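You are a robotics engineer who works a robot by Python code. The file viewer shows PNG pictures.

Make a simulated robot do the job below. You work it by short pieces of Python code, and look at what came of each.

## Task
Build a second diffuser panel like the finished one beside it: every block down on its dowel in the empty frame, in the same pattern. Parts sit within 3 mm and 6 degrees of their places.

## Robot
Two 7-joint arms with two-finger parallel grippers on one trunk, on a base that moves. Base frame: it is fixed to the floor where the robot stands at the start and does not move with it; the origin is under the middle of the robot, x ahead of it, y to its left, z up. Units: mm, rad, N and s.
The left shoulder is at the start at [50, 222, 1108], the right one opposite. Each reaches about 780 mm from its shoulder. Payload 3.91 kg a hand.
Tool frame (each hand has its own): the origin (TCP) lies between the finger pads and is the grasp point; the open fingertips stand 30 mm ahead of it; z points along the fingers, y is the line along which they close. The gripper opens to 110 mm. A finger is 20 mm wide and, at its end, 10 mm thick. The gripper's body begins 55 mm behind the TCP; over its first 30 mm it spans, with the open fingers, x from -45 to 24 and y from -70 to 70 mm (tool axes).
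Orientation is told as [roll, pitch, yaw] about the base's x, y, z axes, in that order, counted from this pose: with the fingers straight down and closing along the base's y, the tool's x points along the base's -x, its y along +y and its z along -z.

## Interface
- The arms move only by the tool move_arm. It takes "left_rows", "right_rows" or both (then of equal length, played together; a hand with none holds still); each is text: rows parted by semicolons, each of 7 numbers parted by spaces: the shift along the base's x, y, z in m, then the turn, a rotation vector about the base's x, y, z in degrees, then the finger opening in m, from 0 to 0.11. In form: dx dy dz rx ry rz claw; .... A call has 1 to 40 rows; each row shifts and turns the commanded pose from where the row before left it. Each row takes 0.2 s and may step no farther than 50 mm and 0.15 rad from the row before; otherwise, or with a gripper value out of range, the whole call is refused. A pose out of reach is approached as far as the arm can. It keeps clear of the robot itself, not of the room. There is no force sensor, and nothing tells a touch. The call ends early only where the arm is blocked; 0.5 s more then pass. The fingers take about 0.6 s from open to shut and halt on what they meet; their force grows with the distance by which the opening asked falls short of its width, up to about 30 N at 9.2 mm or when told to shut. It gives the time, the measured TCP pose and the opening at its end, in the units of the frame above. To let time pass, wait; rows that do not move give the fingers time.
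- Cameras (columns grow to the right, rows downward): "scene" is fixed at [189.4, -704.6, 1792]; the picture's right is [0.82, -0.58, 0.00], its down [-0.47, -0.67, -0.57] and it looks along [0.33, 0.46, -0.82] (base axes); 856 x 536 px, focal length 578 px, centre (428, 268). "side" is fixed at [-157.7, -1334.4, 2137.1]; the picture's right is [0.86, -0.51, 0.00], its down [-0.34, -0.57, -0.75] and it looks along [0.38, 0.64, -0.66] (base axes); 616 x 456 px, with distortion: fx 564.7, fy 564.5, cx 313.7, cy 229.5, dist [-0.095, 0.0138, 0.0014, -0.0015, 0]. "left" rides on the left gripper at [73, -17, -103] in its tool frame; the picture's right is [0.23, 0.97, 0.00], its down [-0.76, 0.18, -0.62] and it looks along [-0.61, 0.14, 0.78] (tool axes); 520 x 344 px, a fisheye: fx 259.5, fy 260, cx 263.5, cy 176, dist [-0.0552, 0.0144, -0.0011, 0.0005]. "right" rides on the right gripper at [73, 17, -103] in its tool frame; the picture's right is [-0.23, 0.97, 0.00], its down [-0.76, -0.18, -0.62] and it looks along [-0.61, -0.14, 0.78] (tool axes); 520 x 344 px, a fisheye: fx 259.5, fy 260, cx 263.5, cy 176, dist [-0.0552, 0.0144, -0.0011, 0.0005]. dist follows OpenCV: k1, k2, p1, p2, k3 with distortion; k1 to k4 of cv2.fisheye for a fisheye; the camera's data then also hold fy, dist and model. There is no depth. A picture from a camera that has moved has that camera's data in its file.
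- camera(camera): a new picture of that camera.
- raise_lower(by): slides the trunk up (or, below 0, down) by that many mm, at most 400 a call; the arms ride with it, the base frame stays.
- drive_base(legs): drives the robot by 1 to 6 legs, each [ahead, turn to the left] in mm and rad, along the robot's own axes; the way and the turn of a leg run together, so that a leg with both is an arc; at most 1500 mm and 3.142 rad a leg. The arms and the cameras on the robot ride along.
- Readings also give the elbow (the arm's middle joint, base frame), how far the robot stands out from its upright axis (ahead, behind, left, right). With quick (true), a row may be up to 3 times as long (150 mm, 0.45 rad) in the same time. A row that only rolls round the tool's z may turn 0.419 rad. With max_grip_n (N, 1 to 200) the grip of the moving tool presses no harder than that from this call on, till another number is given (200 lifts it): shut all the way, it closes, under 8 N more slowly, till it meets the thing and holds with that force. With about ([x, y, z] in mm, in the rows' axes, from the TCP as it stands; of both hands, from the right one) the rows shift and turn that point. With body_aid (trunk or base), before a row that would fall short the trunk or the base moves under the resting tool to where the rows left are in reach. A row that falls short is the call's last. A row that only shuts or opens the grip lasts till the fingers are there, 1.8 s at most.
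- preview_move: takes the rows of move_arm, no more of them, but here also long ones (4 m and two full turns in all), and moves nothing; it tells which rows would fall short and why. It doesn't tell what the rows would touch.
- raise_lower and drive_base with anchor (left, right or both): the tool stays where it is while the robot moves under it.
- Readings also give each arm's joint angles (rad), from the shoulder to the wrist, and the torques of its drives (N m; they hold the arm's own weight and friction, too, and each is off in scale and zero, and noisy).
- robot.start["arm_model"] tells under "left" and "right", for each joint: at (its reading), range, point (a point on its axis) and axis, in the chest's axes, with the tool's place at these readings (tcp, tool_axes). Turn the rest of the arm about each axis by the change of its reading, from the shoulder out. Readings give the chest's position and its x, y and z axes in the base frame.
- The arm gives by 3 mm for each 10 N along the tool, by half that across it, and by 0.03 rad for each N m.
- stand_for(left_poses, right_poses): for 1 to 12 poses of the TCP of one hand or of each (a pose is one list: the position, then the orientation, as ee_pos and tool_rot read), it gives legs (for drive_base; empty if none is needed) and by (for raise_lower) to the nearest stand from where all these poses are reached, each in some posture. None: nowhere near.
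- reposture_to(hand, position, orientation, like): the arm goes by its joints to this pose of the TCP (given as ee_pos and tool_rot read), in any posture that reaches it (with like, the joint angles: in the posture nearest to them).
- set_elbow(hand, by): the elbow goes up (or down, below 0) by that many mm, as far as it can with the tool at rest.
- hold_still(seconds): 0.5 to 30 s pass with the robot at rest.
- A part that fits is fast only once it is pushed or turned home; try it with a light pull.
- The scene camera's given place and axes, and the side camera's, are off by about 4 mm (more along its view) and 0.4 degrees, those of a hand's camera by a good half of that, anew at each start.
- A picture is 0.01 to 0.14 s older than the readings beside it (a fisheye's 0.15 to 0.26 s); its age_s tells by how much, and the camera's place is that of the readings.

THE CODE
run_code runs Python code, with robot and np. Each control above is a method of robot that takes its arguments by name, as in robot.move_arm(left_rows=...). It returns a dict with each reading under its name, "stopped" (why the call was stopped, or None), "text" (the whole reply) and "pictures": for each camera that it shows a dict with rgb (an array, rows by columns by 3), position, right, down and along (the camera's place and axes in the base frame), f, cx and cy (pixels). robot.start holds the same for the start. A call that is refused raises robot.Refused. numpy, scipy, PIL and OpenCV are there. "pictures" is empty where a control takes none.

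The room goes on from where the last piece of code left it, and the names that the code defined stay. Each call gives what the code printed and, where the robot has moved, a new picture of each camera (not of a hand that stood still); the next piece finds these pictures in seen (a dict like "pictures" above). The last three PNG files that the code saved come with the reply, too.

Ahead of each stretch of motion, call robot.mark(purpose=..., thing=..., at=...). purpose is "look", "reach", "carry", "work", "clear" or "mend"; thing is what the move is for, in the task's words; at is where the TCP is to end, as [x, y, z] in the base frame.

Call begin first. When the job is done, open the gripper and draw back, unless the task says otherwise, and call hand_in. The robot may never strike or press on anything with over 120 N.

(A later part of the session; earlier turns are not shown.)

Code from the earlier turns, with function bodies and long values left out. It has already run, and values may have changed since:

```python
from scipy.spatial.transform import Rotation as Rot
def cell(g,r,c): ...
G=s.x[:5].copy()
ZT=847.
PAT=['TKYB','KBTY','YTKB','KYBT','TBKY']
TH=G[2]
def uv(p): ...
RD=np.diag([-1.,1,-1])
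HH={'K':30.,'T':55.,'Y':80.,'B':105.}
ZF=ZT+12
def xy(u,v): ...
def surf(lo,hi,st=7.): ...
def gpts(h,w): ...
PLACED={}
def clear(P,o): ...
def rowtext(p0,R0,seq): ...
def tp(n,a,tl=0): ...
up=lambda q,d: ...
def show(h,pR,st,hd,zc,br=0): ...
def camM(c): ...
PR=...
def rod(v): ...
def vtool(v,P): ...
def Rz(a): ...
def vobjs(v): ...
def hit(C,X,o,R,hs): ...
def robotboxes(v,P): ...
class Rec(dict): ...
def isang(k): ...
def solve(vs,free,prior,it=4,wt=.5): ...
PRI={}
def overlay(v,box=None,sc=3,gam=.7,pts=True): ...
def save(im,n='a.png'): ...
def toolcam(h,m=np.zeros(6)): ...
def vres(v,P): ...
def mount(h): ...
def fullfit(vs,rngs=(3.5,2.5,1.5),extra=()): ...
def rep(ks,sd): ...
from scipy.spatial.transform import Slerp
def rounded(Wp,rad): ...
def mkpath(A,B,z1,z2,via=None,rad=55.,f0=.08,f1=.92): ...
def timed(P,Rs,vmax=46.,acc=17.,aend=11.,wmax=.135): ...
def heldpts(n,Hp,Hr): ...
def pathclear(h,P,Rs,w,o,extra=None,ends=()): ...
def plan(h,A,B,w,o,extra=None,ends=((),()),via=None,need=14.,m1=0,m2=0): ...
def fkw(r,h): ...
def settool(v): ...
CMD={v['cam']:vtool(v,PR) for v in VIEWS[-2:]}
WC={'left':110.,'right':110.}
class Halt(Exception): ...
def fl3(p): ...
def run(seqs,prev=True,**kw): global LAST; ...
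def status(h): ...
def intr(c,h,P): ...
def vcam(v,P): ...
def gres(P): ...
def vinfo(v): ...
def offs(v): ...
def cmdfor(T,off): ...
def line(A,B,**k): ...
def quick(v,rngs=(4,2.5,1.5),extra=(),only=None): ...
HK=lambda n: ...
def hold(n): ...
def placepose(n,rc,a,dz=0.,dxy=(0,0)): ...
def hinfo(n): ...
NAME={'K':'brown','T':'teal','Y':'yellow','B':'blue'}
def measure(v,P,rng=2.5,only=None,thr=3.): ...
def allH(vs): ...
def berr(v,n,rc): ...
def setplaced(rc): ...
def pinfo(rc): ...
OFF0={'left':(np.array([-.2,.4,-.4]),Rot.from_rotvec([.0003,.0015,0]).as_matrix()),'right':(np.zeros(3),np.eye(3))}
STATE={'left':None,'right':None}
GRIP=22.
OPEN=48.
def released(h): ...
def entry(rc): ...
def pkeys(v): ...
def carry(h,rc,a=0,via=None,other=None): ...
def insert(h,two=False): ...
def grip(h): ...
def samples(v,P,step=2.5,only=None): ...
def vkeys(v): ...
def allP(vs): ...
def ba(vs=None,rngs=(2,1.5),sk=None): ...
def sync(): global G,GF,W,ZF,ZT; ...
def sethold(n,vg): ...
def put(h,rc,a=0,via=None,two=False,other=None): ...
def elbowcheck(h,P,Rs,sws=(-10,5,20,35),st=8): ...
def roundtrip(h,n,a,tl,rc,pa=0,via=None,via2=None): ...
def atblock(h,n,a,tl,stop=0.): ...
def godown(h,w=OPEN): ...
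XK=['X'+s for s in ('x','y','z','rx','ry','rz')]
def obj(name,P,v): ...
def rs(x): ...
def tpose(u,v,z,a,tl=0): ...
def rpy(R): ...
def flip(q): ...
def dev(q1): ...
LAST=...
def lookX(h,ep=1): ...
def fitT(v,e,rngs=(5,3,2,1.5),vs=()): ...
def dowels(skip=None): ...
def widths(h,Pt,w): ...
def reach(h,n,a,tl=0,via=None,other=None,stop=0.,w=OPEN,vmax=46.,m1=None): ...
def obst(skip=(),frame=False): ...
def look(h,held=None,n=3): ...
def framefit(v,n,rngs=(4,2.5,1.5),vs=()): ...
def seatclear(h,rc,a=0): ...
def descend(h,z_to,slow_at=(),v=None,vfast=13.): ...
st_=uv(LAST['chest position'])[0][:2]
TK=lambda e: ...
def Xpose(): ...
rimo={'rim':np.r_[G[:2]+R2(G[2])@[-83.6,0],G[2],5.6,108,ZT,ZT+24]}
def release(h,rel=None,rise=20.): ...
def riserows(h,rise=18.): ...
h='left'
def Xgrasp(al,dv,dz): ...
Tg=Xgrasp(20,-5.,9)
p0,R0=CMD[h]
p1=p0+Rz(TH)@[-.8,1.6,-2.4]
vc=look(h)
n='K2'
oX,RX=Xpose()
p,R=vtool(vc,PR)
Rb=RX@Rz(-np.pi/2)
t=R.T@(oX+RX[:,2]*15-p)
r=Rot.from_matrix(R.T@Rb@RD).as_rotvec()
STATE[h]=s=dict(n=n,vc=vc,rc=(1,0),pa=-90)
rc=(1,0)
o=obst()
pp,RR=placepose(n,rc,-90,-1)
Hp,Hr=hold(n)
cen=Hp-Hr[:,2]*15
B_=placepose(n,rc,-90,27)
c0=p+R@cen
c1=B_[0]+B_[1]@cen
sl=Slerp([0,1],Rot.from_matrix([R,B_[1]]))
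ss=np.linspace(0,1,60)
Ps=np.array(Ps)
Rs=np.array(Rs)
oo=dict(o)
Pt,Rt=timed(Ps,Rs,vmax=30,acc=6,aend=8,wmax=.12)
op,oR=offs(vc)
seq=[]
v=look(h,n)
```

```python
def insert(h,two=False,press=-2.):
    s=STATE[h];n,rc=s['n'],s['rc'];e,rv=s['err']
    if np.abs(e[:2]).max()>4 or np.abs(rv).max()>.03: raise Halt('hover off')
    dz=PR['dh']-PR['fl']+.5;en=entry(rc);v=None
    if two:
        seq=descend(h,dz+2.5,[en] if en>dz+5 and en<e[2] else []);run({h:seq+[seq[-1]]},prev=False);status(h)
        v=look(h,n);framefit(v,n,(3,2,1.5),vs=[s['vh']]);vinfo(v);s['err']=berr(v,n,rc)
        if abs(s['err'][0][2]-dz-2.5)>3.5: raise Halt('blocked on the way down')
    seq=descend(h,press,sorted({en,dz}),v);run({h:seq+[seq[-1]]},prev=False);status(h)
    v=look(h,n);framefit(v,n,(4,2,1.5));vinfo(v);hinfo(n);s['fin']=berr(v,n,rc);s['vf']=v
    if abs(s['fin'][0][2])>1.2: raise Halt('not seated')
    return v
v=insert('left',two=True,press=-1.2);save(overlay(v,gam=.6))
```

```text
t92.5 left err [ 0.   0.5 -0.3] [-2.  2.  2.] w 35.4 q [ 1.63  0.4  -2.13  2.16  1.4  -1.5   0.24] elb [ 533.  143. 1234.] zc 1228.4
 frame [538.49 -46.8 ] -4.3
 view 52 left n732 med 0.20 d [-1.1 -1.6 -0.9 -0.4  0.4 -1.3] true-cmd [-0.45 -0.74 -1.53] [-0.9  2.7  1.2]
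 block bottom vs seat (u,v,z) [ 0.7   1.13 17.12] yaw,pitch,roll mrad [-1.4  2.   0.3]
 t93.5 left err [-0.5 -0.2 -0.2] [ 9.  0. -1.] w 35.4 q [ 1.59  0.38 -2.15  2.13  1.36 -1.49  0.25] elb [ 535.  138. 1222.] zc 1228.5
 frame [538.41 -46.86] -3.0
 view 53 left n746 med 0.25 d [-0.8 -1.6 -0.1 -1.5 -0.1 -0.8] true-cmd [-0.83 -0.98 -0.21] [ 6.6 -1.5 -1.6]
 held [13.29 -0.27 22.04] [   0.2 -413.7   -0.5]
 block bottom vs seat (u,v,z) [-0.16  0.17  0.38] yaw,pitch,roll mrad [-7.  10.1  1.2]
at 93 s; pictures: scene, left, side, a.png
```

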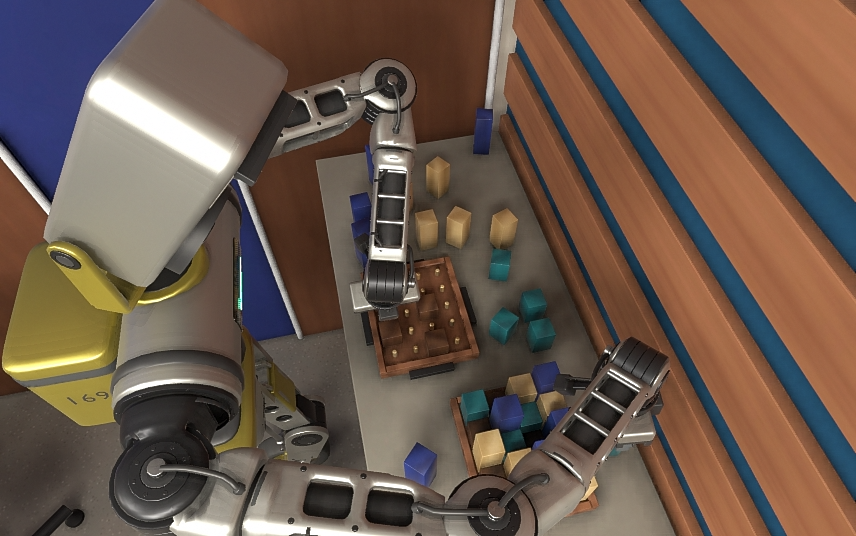

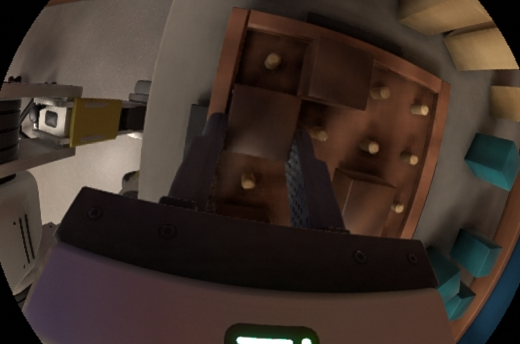

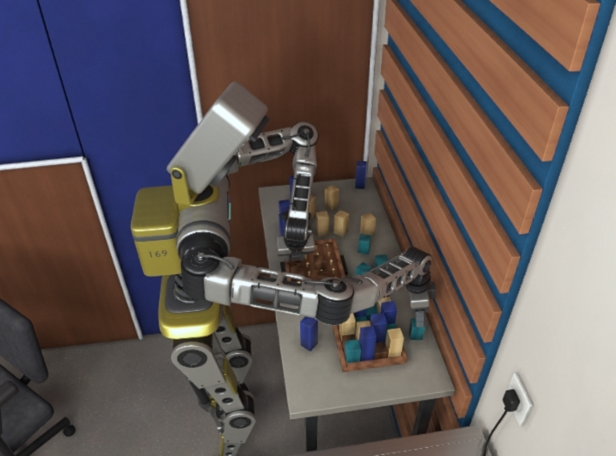

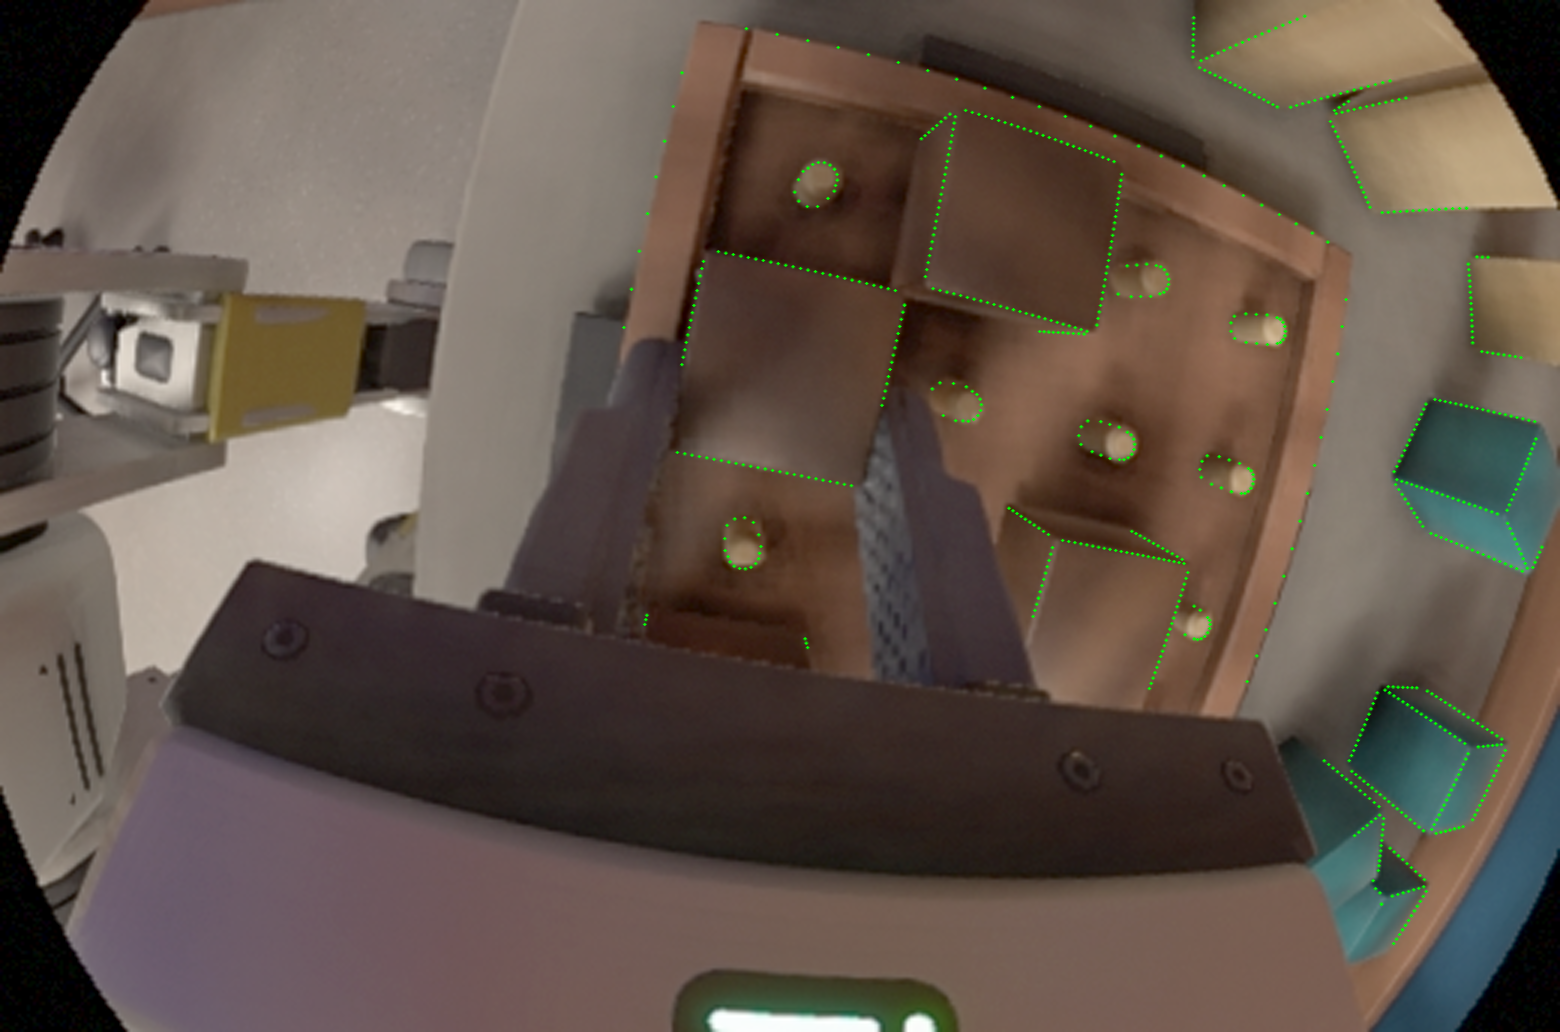

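```python
def mkpath(A,B,z1,z2,via=None,rad=55.,f0=.08,f1=.92):
    pa,Ra=A;pb,Rb=B;Wp=[pa,np.r_[pa[:2],max(z1,pa[2])]]+([np.r_[via,(max(z1,pa[2])+max(z2,pb[2]))/2]] if via is not None else [])+[np.r_[pb[:2],max(z2,pb[2])],pb]
    P=rounded(Wp,rad);hs=np.r_[0,np.cumsum(np.linalg.norm(np.diff(P[:,:2],axis=0),axis=1))];f=hs/hs[-1] if hs[-1]>20 else np.linspace(0,1,len(P))
    f=np.clip((f-f0*.3)/(1-.3*f0-.3*(1-f1)),0,1);f=.5*f+.5*f*f*(3-2*f)
    return P,Slerp([0,1],Rot.from_matrix([Ra,Rb]))(f).as_matrix()
def reach(h,n,a,tl=0,via=None,stop=0.,w=OPEN,vmax=46.,rel_w=None,rise=17.):
    Tg=tp(n,a,tl);B=cmdfor(up(Tg,stop),OFF0[h]);o=obst(frame=True);o.pop('table');rel=STATE[h] is not None
    if rel: o['P%d%d'%STATE[h]['rc']]=np.r_[cell(G,*STATE[h]['rc']),G[2],18,18,ZT,ZF+HH[STATE[h]['n'][0]]]
    A_=up(CMD[h],rise) if rel else CMD[h]
    P,Rs,info=plan(h,A_,B,w,o,None,(['frame'],[]),via,m1=30 if rel else 0,m2=45 if not stop else 15);print(' reach',n,info);pre=[]
    if rel:
        Pt,Rt=timed(P,Rs,aend=9,vmax=vmax)
        t=robot.preview_move(**{h+'_rows':rowtext(*CMD[h],[(p,R,w) for p,R in zip(Pt,Rt)])})['text']
        if 'every row is in reach' not in t: raise Halt(t)
        release(h,rel_w);P,Rs=mkpath(up(CMD[h],rise),B,P[0][2]+info['up'],B[0][2]+info['down'],via)
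        p,R=CMD[h];pre=[(p+[0,0,rise*f],R,WC[h]) for f in (.16,.5,1.)]
    Pt,Rt=timed(P,Rs,aend=9,vmax=vmax,acc=17 if rel else 14)
    robot.mark(purpose='reach',thing=NAME[n[0]]+' block',at=fl3(Tg[0]))
    run({h:pre+list(zip(Pt,Rt,widths(h,Pt,w)))},prev=not rel);status(h)
    return atblock(h,n,a,tl,stop)
def carry(h,rc,a=0,via=None):
    s=STATE[h];n=s['n'];assert PAT[rc[0]][rc[1]]==n[0] and rc not in PLACED
    s.update(rc=rc,pa=a);hov=entry(rc)+8
    Hp,Hr=hold(n);B=cmdfor(placepose(n,rc,a,hov),OFF0[h]);o=obst(frame=True)
    ends=(['table'],['frame']+['P%d%d'%k for k in PLACED if abs(k[0]-rc[0])<=1 and abs(k[1]-rc[1])<=1])
    P,Rs,info=plan(h,CMD[h],B,36,o,heldpts(n,Hp,Hr),ends,via,m1=15,m2=15);print(' carry',info)
    Pt,Rt=timed(P,Rs,aend=6.5,acc=14);robot.mark(purpose='carry',thing=NAME[n[0]]+' block',at=fl3(placepose(n,rc,a)[0]))
    run({h:[(p,R,GRIP) for p,R in zip(Pt,Rt)]+[B+(GRIP,)]});status(h)
    v=look(h,n);sd=framefit(v,n,vs=[s['vc']]);vinfo(v);hinfo(n);s['err']=berr(v,n,rc);s['vh']=v
    print('  nbrs',[pinfo(k) for k in PLACED if abs(k[0]-rc[0])+abs(k[1]-rc[1])==1]);return v
def put(h,rc,a=0,via=None,two=False):
    grip(h);seatclear(h,rc,a);carry(h,rc,a,via);return insert(h,two)
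OFF0['left']=(np.array([-.3,.2,-.3]),Rot.from_rotvec([-.003,0,0]).as_matrix())
v=reach('left','T1',-22,0,rel_w=42,rise=24);save(overlay(v))
```

```text
reach T1 {'up': 30, 'down': 45, 'minclear': (np.float64(5.9), 'T1')}
 released, width 42.1 t 94.0
 t97.9 left err [ 1.5 -1.3 -0.4] [-4. -1. -0.] w 48.4 q [ 1.51  0.57 -1.9   1.31  1.62 -1.21  0.38] elb [ 517.  189. 1208.] zc 1229.6
 view 54 left n714 med 0.25 d [-0.9  0.3  3.6  0.  -0.5  0.5] true-cmd [ 1.22 -0.55  3.4 ] [-2.4 -0.7  0.4]
 grasp err (tool x,y,z) [-1.8   0.44 -3.7 ] block upd [-0.075  0.189 -0.007]
at 98 s; pictures: scene, left, side, a.png
```

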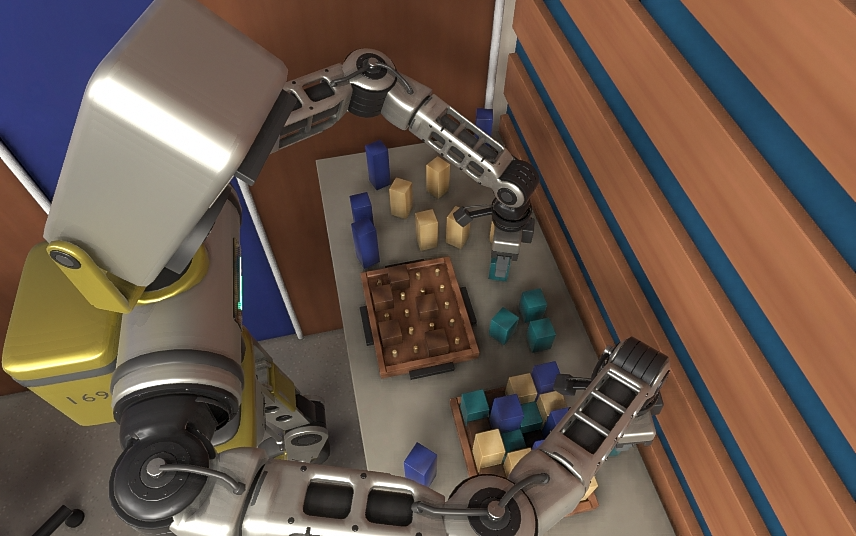

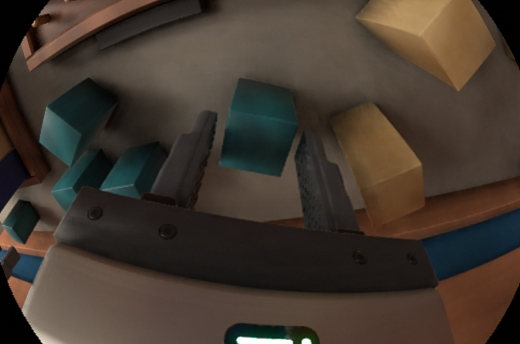

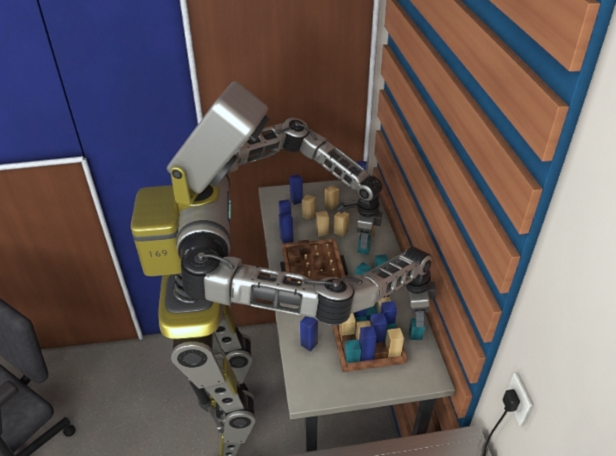

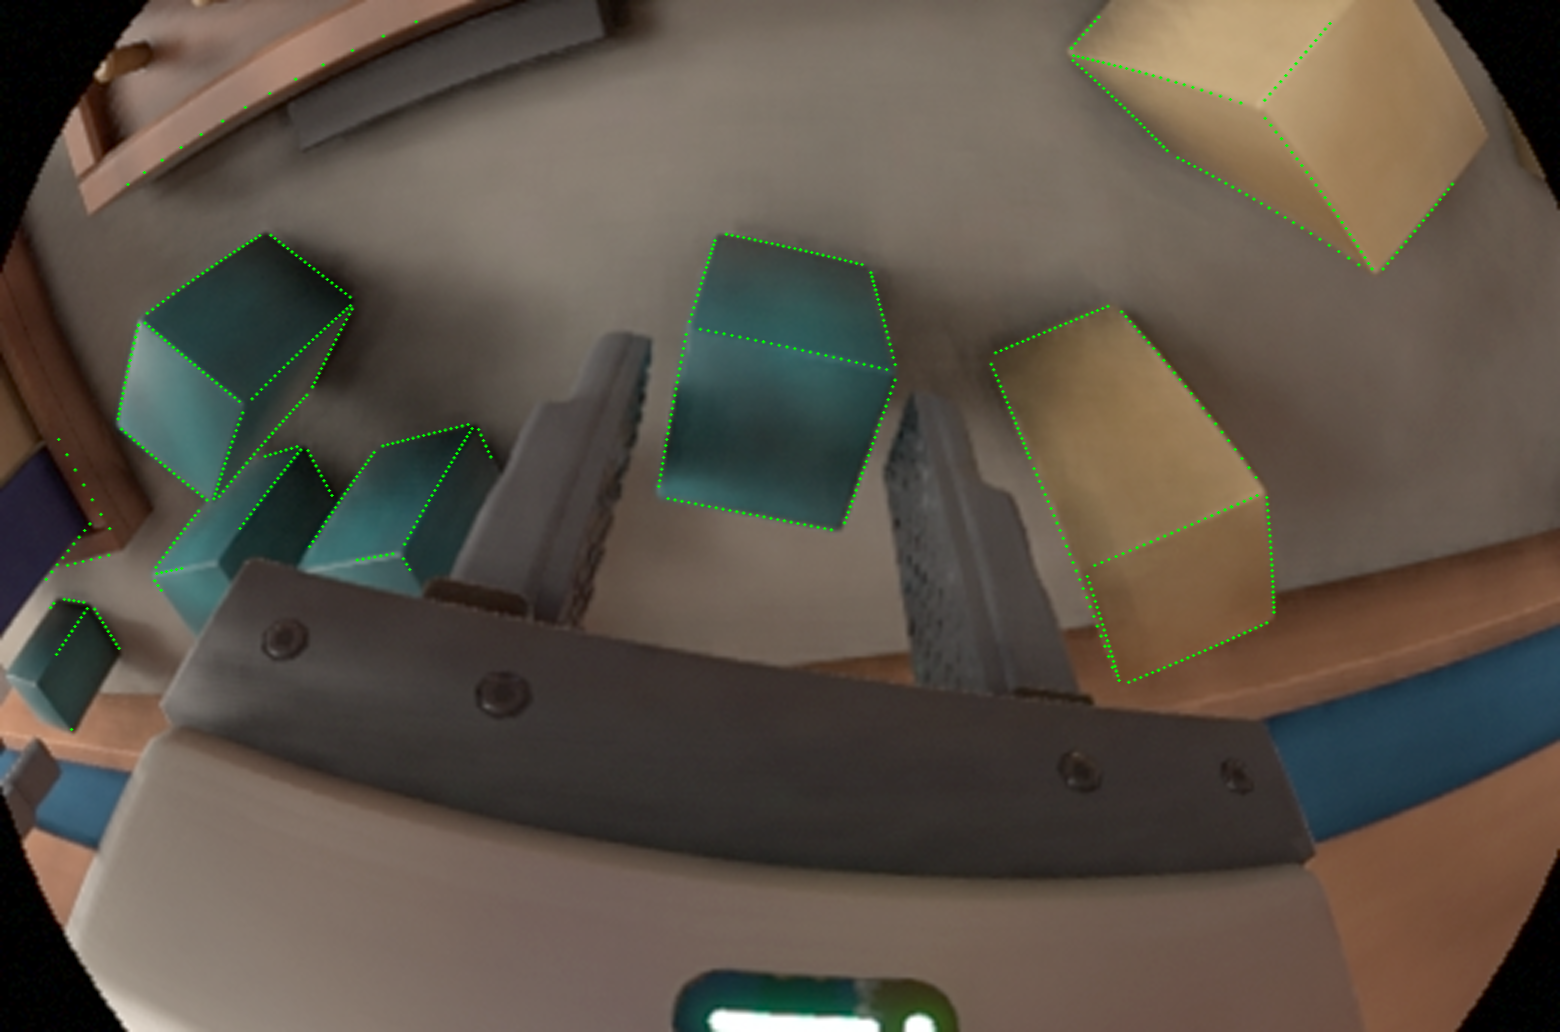

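```python
v=put('left',(0,0),0,two=True);save(overlay(STATE['left']['vh']),'a.png')
```

```text
width 34.6
 view 55 left n693 med 0.27 d [-0.4 -0.3 -0.3  0.1 -0.5 -1.4] true-cmd [ 1.49 -1.32 -0.46] [-3.1 -1.1 -1.3]
 hold before closing [ 2.58  0.24 13.84] [0.7 0.9 0.1]
 held [ 2.5   0.2  13.99] [-1.   0.8 -0.2]
 clearance at seat (np.float64(6.6), 'P10')
 carry {'up': 45, 'down': 15, 'minclear': (np.float64(15.8), 'P01')}
 t101.4 left err [-0.4  1.  -1. ] [-1. -4.  6.] w 34.6 q [ 1.7   1.05 -2.04  2.41  1.35 -1.29  1.41] elb [ 421.  299. 1244.] zc 1230.8
 frame [538.99 -46.8 ] -0.2
 view 56 left n1061 med 0.27 d [-0.4 -0.7  2.4  0.5 -0.  -6.7] true-cmd [-0.67  0.47  1.7 ] [-0.9 -2.3 -1.8]
 held [ 2.65  0.14 13.86] [1.1 0.2 1.1]
 block bottom vs seat (u,v,z) [-0.83  0.24 40.06] yaw,pitch,roll mrad [-5.9 -2.   0.7]
  nbrs ['K(0, 1) u0.05 v-0.42 z0.00 a0.6deg', 'K(1, 0) u-0.07 v0.03 z0.00 a-0.3deg']
 t102.6 left err [-1.1 -0.2 -0.2] [-3. -4. -2.] w 34.6 q [ 1.65  1.03 -2.06  2.38  1.28 -1.25  1.43] elb [ 427.  293. 1229.] zc 1230.8
 frame [539.16 -46.7 ] 0.2
 view 57 left n990 med 0.23 d [ 0.4 -0.3  0.3  0.  -0.1  1.4] true-cmd [-0.29 -0.38 -0.15] [-2.  -4.4  0.2]
 block bottom vs seat (u,v,z) [ 0.44 -0.94 17.54] yaw,pitch,roll mrad [-0.2 -3.8 -3.3]
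 t103.4 left err [ 1.  -1.   2.1] [-2. -5. -3.] w 34.6 q [ 1.6   1.01 -2.08  2.35  1.23 -1.23  1.43] elb [ 430.  291. 1226.] zc 1232.0
 frame [538.95 -46.69] -1.6
 view 58 left n922 med 0.21 d [-0.5  0.3 -0.4  0.2  0.5  0.6] true-cmd [-0.4  -0.09  2.34] [-1.7 -3.1 -1.1]
 held [ 2.73  0.04 13.91] [ 2.1 -2.2 -0.1]
 block bottom vs seat (u,v,z) [-0.07  0.18  0.31] yaw,pitch,roll mrad [2.4 0.4 1.8]
at 103 s; pictures: scene, left, side, a.png
```

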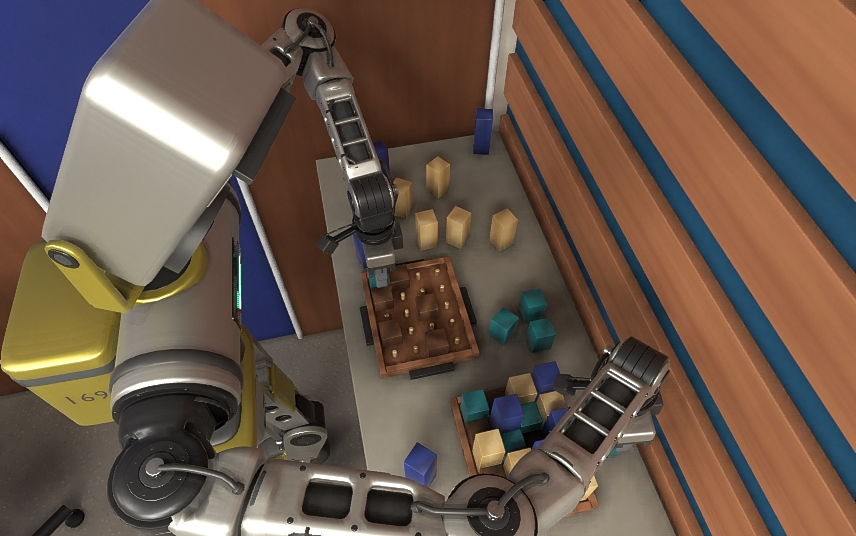

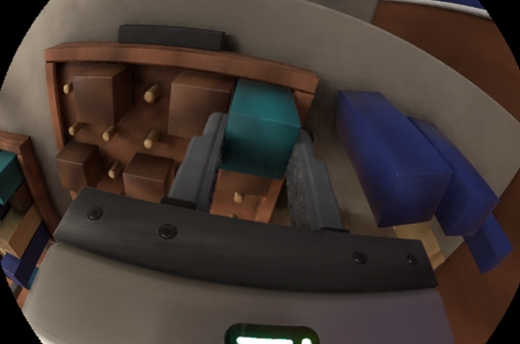

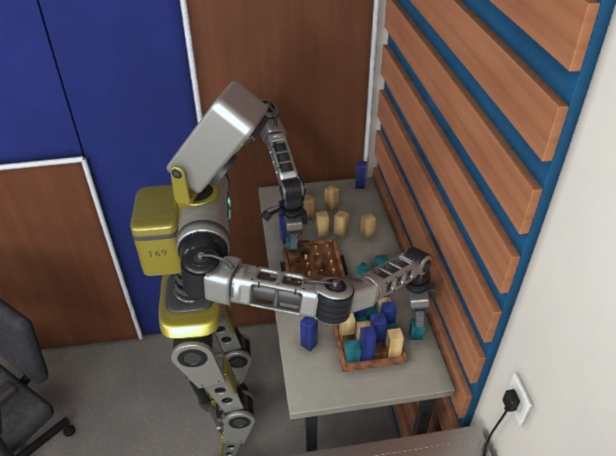

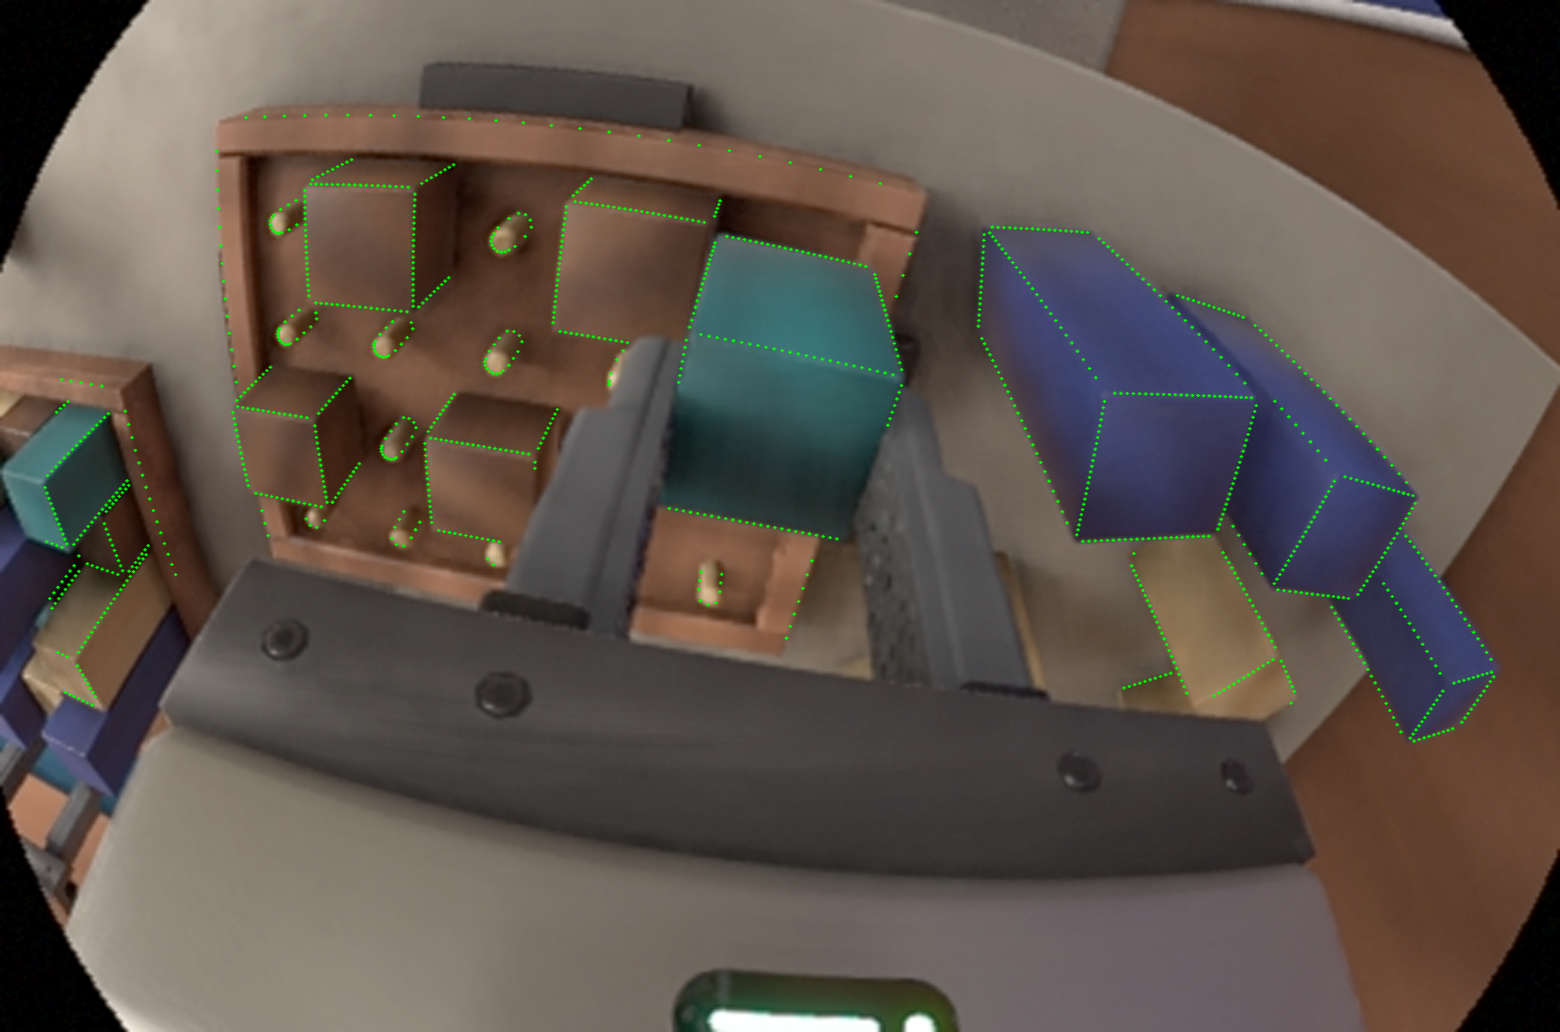

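```python
def carry(h,rc,a=0,via=None):
    s=STATE[h];n=s['n'];assert PAT[rc[0]][rc[1]]==n[0] and rc not in PLACED
    s.update(rc=rc,pa=a);hov=entry(rc)+8
    Hp,Hr=hold(n);B=cmdfor(placepose(n,rc,a,hov),OFF0[h]);o=obst(frame=True)
    ends=(['table'],['frame']+['P%d%d'%k for k in PLACED if abs(k[0]-rc[0])<=1 and abs(k[1]-rc[1])<=1])
    P,Rs,info=plan(h,CMD[h],B,36,o,heldpts(n,Hp,Hr),ends,via,m1=15,m2=25);print(' carry',info)
    Pt,Rt=timed(P,Rs,aend=5,acc=14);robot.mark(purpose='carry',thing=NAME[n[0]]+' block',at=fl3(placepose(n,rc,a)[0]))
    run({h:[(p,R,GRIP) for p,R in zip(Pt,Rt)]+[B+(GRIP,)]});status(h)
    v=look(h,n);v['lag']=True;vkeys(v);sd=framefit(v,n,vs=[s['vc']]);vinfo(v);hinfo(n);s['err']=berr(v,n,rc);s['vh']=v
    print('  nbrs',[pinfo(k) for k in PLACED if abs(k[0]-rc[0])+abs(k[1]-rc[1])==1]);return v
OFF0['left']=(np.array([-.1,-.2,-.1]),Rot.from_rotvec([-.003,-.002,0]).as_matrix())
v=reach('left','T2',1,0,w=46);v=put('left',(1,2),0,two=True);save(overlay(STATE['left']['vh']),'a.png')
```

```text
reach T2 {'up': 30, 'down': 45, 'minclear': (np.float64(4.7), 'T2')}
 released, width 42.8 t 104.1
 t107.5 left err [-0.5 -1.2 -1.1] [-1. -0.  3.] w 45.8 q [ 1.46  0.22 -1.86  0.98  1.66 -1.25  0.81] elb [ 543.   92. 1192.] zc 1231.9
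 view 59 left n566 med 0.23 d [-1.4 -0.4 -1.3  1.5  0.5 -1.2] true-cmd [-1.42 -2.05 -1.12] [-0.8  0.1  3.1]
 grasp err (tool x,y,z) [ 0.56 -2.28  1.02] block upd [ 0.005  0.099 -0.001]
 width 34.8
 view 60 left n550 med 0.26 d [-0.9 -0.8 -0.6  1.   0.4 -1.4] true-cmd [-0.89 -2.5  -0.42] [-1.6 -0.4  3.3]
 hold before closing [-0.35  0.03 13.68] [ 0.8 -2.  -4.3]
 held [-0.25 -0.07 13.52] [ 2.4 -3.3 -0.5]
 clearance at seat (np.float64(6.0), 'P22')
 carry {'up': 75, 'down': 25, 'minclear': (np.float64(14.6), 'T4')}
 t110.9 left err [ 1.1  1.  -1.3] [-3.  2.  3.] w 34.8 q [ 1.7   0.82 -1.97  2.1   1.5  -1.27  1.31] elb [ 471.  252. 1245.] zc 1225.3
 frame [538.84 -46.66] -1.4
 view 61 left n1353 med 0.20 d [-0.6 -0.9  2.3 -0.3  0.2 -1. ] true-cmd [1.32 0.13 1.08] [-1.7  2.3  2.2]
 held [-0.4  -0.07 13.66] [ 3.3 -4.7  0.7]
 block bottom vs seat (u,v,z) [ 1.24  0.71 38.97] yaw,pitch,roll mrad [ 0.9  3.1 -1.4]
  nbrs ['K(2, 2) u-0.30 v0.33 z0.09 a0.3deg']
 t112.0 left err [-0.2  0.1  0.3] [-1.  5.  2.] w 34.8 q [ 1.65  0.81 -1.99  2.09  1.44 -1.24  1.33] elb [ 475.  248. 1233.] zc 1225.3
 frame [538.8  -46.65] -1.1
 view 62 left n1275 med 0.21 d [-0.3 -0.5  2.4 -1.2  0.5 -0. ] true-cmd [ 0.08 -0.29  1.7 ] [-2.5  4.5  1.3]
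 block bottom vs seat (u,v,z) [-0.66 -0.75 19.67] yaw,pitch,roll mrad [ 0.2  2.4 -2.9]
 t113.4 left err [ 0.6 -0.5  4.2] [-2. -2.  2.] w 34.8 q [ 1.61  0.79 -2.    2.07  1.4  -1.21  1.34] elb [ 477.  244. 1228.] zc 1226.9
 frame [538.79 -46.72] -0.3
 view 63 left n1209 med 0.21 d [-0.1  0.1 -1.1 -0.1  0.3 -0.5] true-cmd [ 0.52 -0.31  3.65] [-2.3 -1.3  0.7]
 held [-0.39  0.08 13.51] [ 3.1 -4.2 -0.7]
 block bottom vs seat (u,v,z) [0.74 0.56 0.08] yaw,pitch,roll mrad [ 0.9 -5.4  3.9]
at 113 s; pictures: scene, left, side, a.png
```

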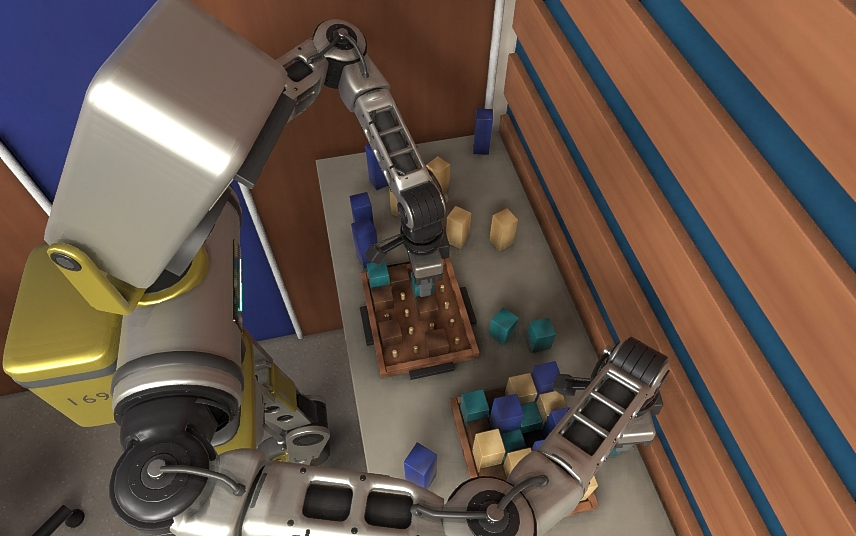

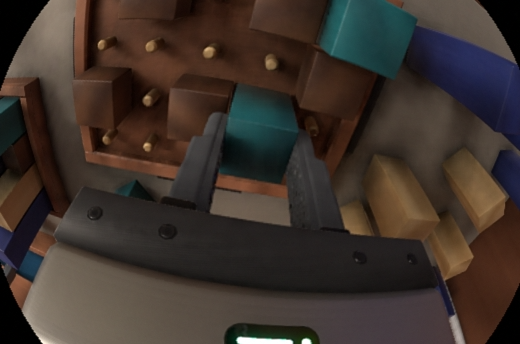

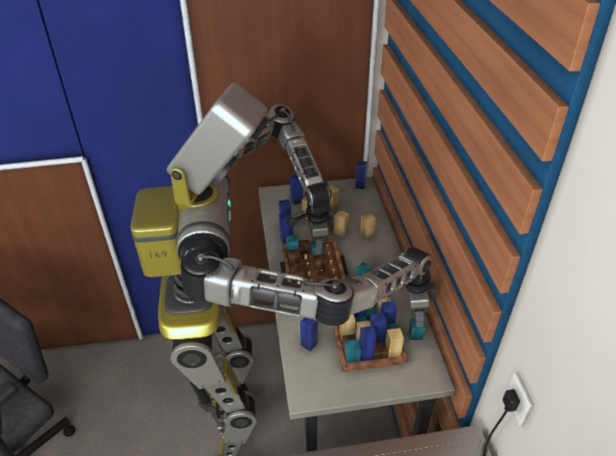

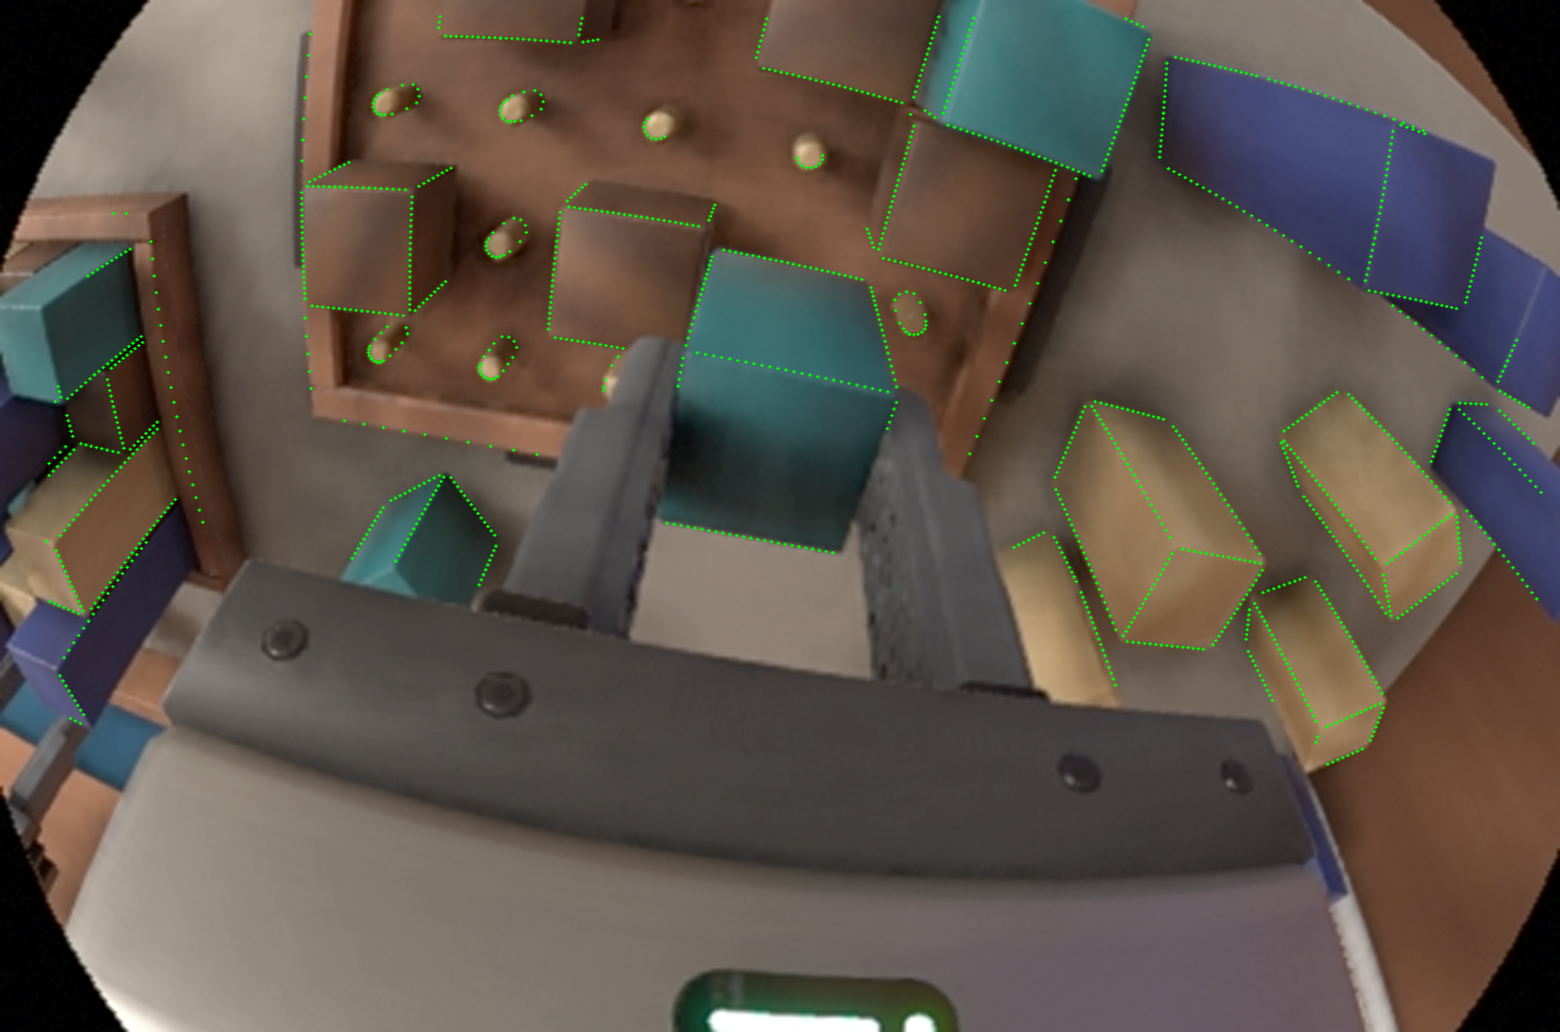

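```python
def descend(h,z_to,slow_at=(),v=None,vfast=13.):
    s=STATE[h];n,rc,a=s['n'],s['rc'],s['pa'];oh,oR=offs(s['vh'])
    if v is None: op=.55*oh+.45*OFF0[h][0]
    else: om,oR=offs(v);op=.6*om+.2*oh+.2*OFF0[h][0]
    op=np.r_[op[:2],OFF0[h][0][2]]
    rv=Rot.from_matrix(oR).as_rotvec();rv[2]*=.3;off=(op,rod(rv));zs=[]
    Hp,Hr=hold(n);z=CMD[h][0][2]+op[2]-placepose(n,rc,a,0)[0][2]
    marks=sorted([m for m in slow_at if z_to<m<z+1],reverse=True)
    for j,m in enumerate(marks):
        top=m+2.5
        if z-top>1.5:
            k=int(np.ceil((z-top)/(vfast if zs else 8.5)));zs+=list(np.linspace(z,top,k+1)[1:]);z=top
        z=max(z-5,z_to);zs.append(z)
    if z>z_to:
        last=min(3.5,z-z_to)
        if z-z_to-last>1:
            k=int(np.ceil((z-z_to-last)/(vfast if z-z_to>25 else 8)));zs+=list(np.linspace(z,z_to+last,k+1)[1:])
        zs.append(z_to)
    return [cmdfor(placepose(n,rc,a,zz,s.get('dxy',(0,0))),off)+(GRIP,) for zz in zs]
v=reach('left','T3',36,0);v=put('left',(2,1),0,two=True);save(overlay(STATE['left']['vh']),'a.png')
```

```text
reach T3 {'up': 30, 'down': 45, 'minclear': (np.float64(6.3), 'T3')}
 released, width 43.2 t 114.1
 t117.2 left err [ 1.   1.1 -2.5] [-1. -2. -0.] w 47.8 q [ 1.51  0.3  -1.91  1.33  1.6  -1.22  1.71] elb [ 541.  114. 1202.] zc 1228.0
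 view 64 left n821 med 0.27 d [-1.4 -2.1  0.8  0.7  1.4 -1.4] true-cmd [ 0.03 -1.03 -1.27] [ 0.3  0.5 -2.1]
 grasp err (tool x,y,z) [-0.03 -0.76  1.17] block upd [-0.093 -0.107  0.004]
 width 34.9
 view 65 left n787 med 0.28 d [-0.8 -1.4 -0.6 -0.   1.3 -1.6] true-cmd [ 0.94 -0.18 -2.68] [-0.4 -0.3 -1.8]
 hold before closing [ 1.   -0.23 11.42] [ 2.9 -1.   9.3]
 held [ 1.14 -0.12 11.4 ] [ 2.7 -5.6  0.8]
 clearance at seat (np.float64(8.9), 'P12')
 carry {'up': 45, 'down': 25, 'minclear': (np.float64(15.9), 'T4')}
 t120.7 left err [-0.3  0.7 -2. ] [-2.  0.  0.] w 34.9 q [ 1.72  0.73 -1.92  2.22  1.52 -1.31  1.52] elb [ 489.  229. 1254.] zc 1228.1
 frame [538.95 -46.95] -2.1
 view 66 left n1365 med 0.22 d [ 0.2 -1.   2.3 -0.2  0.3 -0.3] true-cmd [0.78 0.76 0.1 ] [-2.2  2.   1.3]
 held [ 1.06 -0.05 11.62] [ 3.3 -6.   1.6]
 block bottom vs seat (u,v,z) [ 0.13  1.41 63.01] yaw,pitch,roll mrad [ 2.3  3.7 -1.3]
  nbrs ['K(2, 2) u-0.27 v0.18 z0.09 a0.5deg']
 t122.2 left err [ 0.8 -0.2 -1.9] [-8. -3.  2.] w 34.9 q [ 1.62  0.7  -1.97  2.18  1.38 -1.25  1.55] elb [ 494.  222. 1231.] zc 1228.1
 frame [538.91 -46.6 ] -2.8
 view 67 left n1240 med 0.24 d [-0.8 -0.1  1.4 -0.9  0.7 -0.2] true-cmd [-0.04 -0.74  0.13] [-7.7 -1.4  2.4]
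 block bottom vs seat (u,v,z) [ 0.34 -1.65 18.92] yaw,pitch,roll mrad [ 3.6 -3.6 -4.1]
 t123.3 left err [ 0.8 -0.3  1.9] [-1. -5.  4.] w 34.9 q [ 1.59  0.68 -2.01  2.15  1.34 -1.22  1.55] elb [ 501.  220. 1224.] zc 1229.8
 frame [538.89 -46.43] -2.3
 view 68 left n1175 med 0.23 d [-0.6 -0.3 -0.9 -0.3  1.6 -0.7] true-cmd [ 0.72 -0.52  1.56] [-1.5 -3.   4.2]
 held [ 1.06  0.07 11.41] [ 1.6 -4.5 -0.2]
 block bottom vs seat (u,v,z) [ 0.56  0.33 -0.15] yaw,pitch,roll mrad [3.9 0.7 8.2]
at 123 s; pictures: scene, left, side, a.png
```

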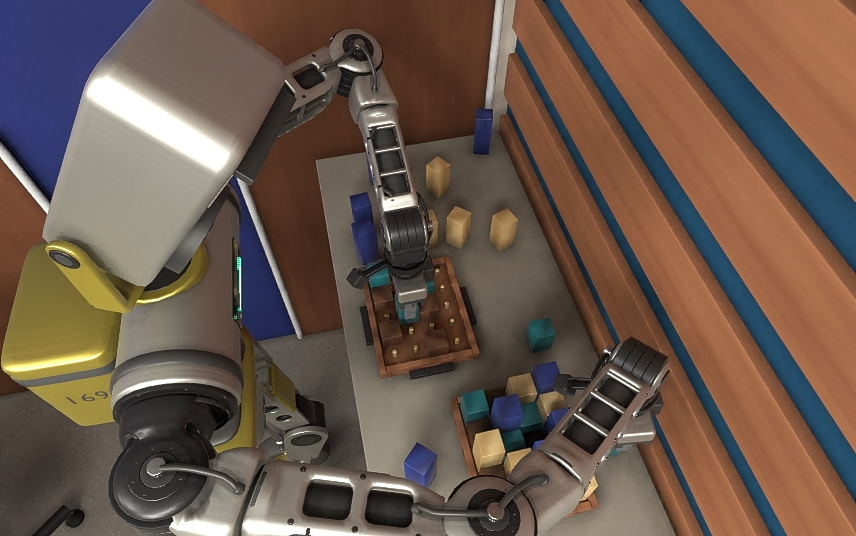

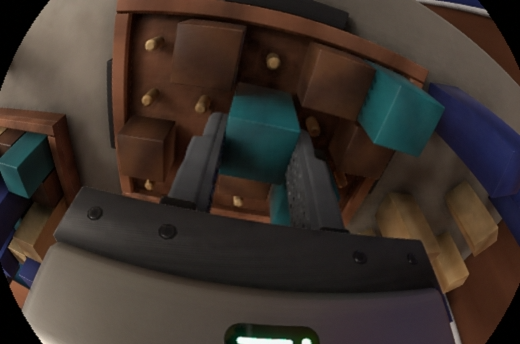

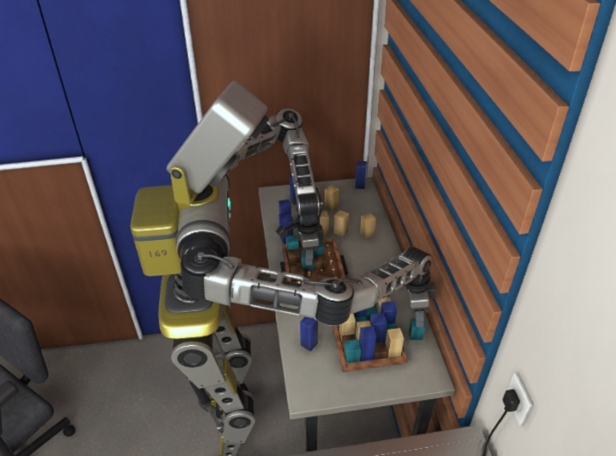

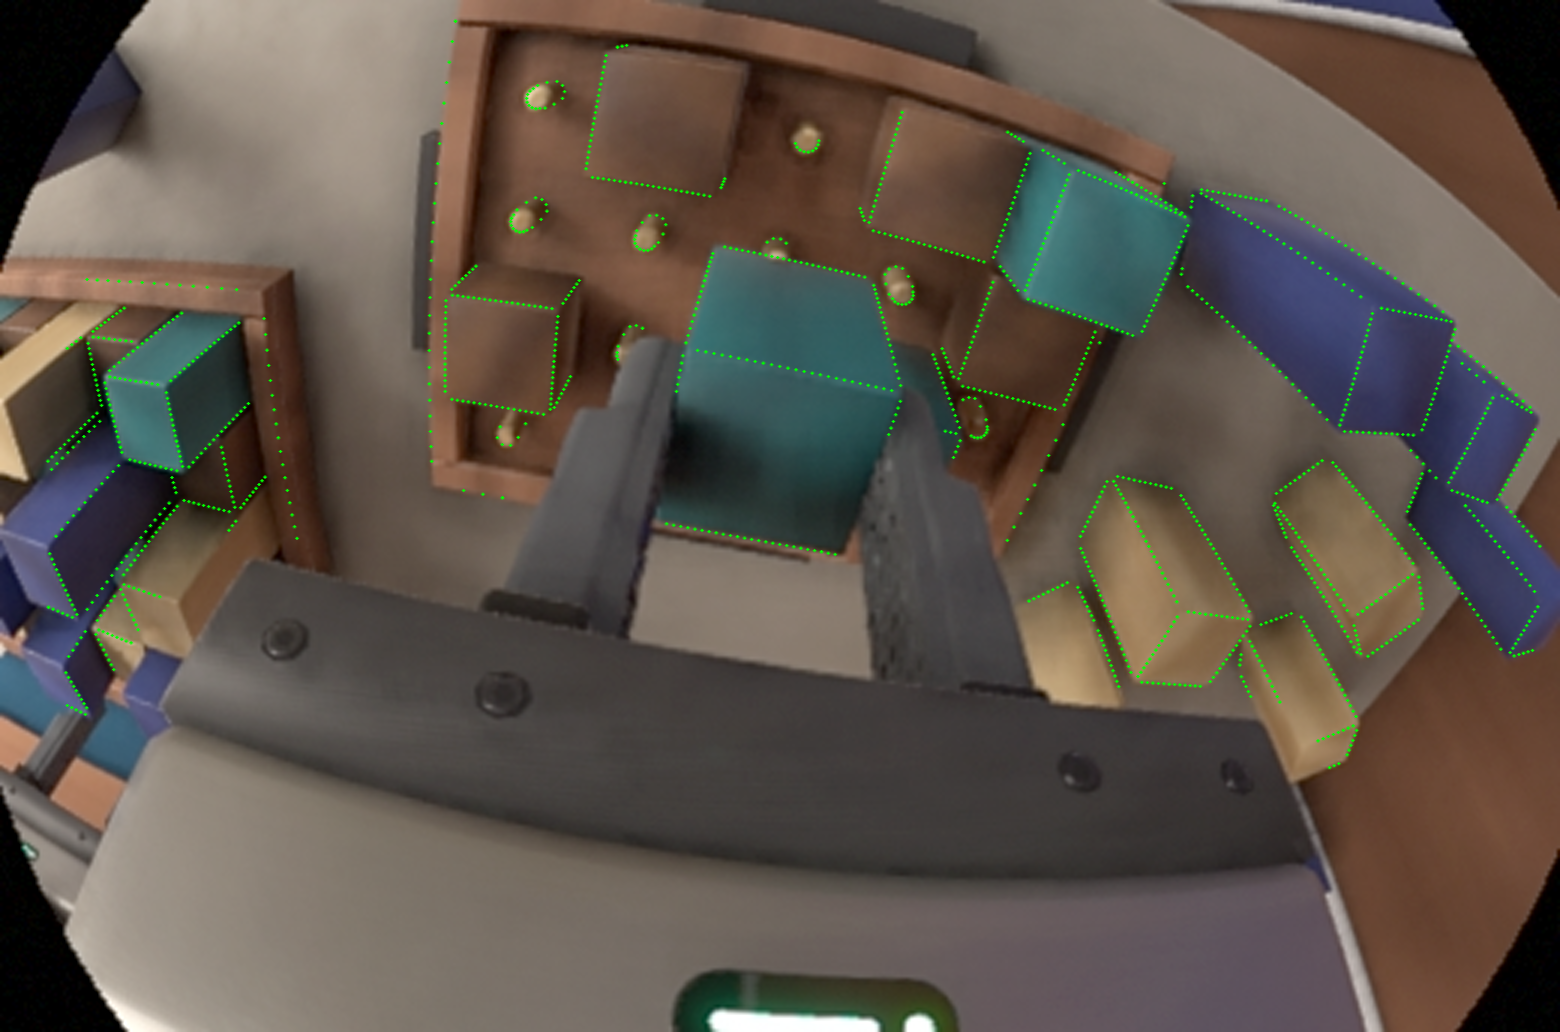

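```python
import inspect
print(st_)
for n_,aa in [('Y1',-35),('Y1',55),('Y2',33),('Y3',2.5),('Y4',-44),('Y4',46),('Y5',19)]:
    T_=tp(n_,aa,0); print(n_,aa,uv(T_[0]).round(),show('left',T_,st_,-2,1227),clear(gpts('left',48)@T_[1].T+T_[0],{k:b for k,b in obst([n_]).items() if k!='table'}))
print(LAST['left_joint angles'],LAST['right_joint angles'])
print(roundtrip('left','Y1',-35,0,(0,2)))
```

```text
[ 190.759 -165.071]
Y1 -35 [[564. 218. 941.]] m0.59 j4 sw  5 [-40.  15.] q4 1.92 ev 409 (np.float64(39.4), 'Y2')
Y1 55 [[564. 218. 941.]] m0.59 j4 sw  5 [-40.  15.] q4 1.92 ev 409 (np.float64(42.6), 'B1')
Y2 33 [[653. 258. 941.]] m0.71 j6 sw 10 [-50.  30.] q4 1.46 ev 386 (np.float64(63.6), 'B1')
Y3 2.5 [[596. 123. 941.]] m0.59 j4 sw  5 [-40.  30.] q4 1.93 ev 377 (np.float64(31.0), 'Y4')
Y4 -44 [[660. 115. 941.]] m0.72 j6 sw 10 [-45.  35.] q4 1.65 ev 346 (np.float64(16.7), 'Y3')
Y4 46 [[660. 115. 941.]] m0.72 j6 sw 10 [-45.  35.] q4 1.65 ev 346 (np.float64(14.3), 'Y3')
Y5 19 [[746.  89. 941.]] m0.69 j6 sw 10 [-70.  45.] q4 1.19 ev 281 (np.float64(33.8), 'back')
[1.59, 0.677, -2.012, 2.152, 1.342, -1.216, 1.552] [1.48, 0.379, -1.721, 1.025, -1.665, 1.265, -2.306]
26
every row is in reach
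at 123 s; pictures: scene, side
```

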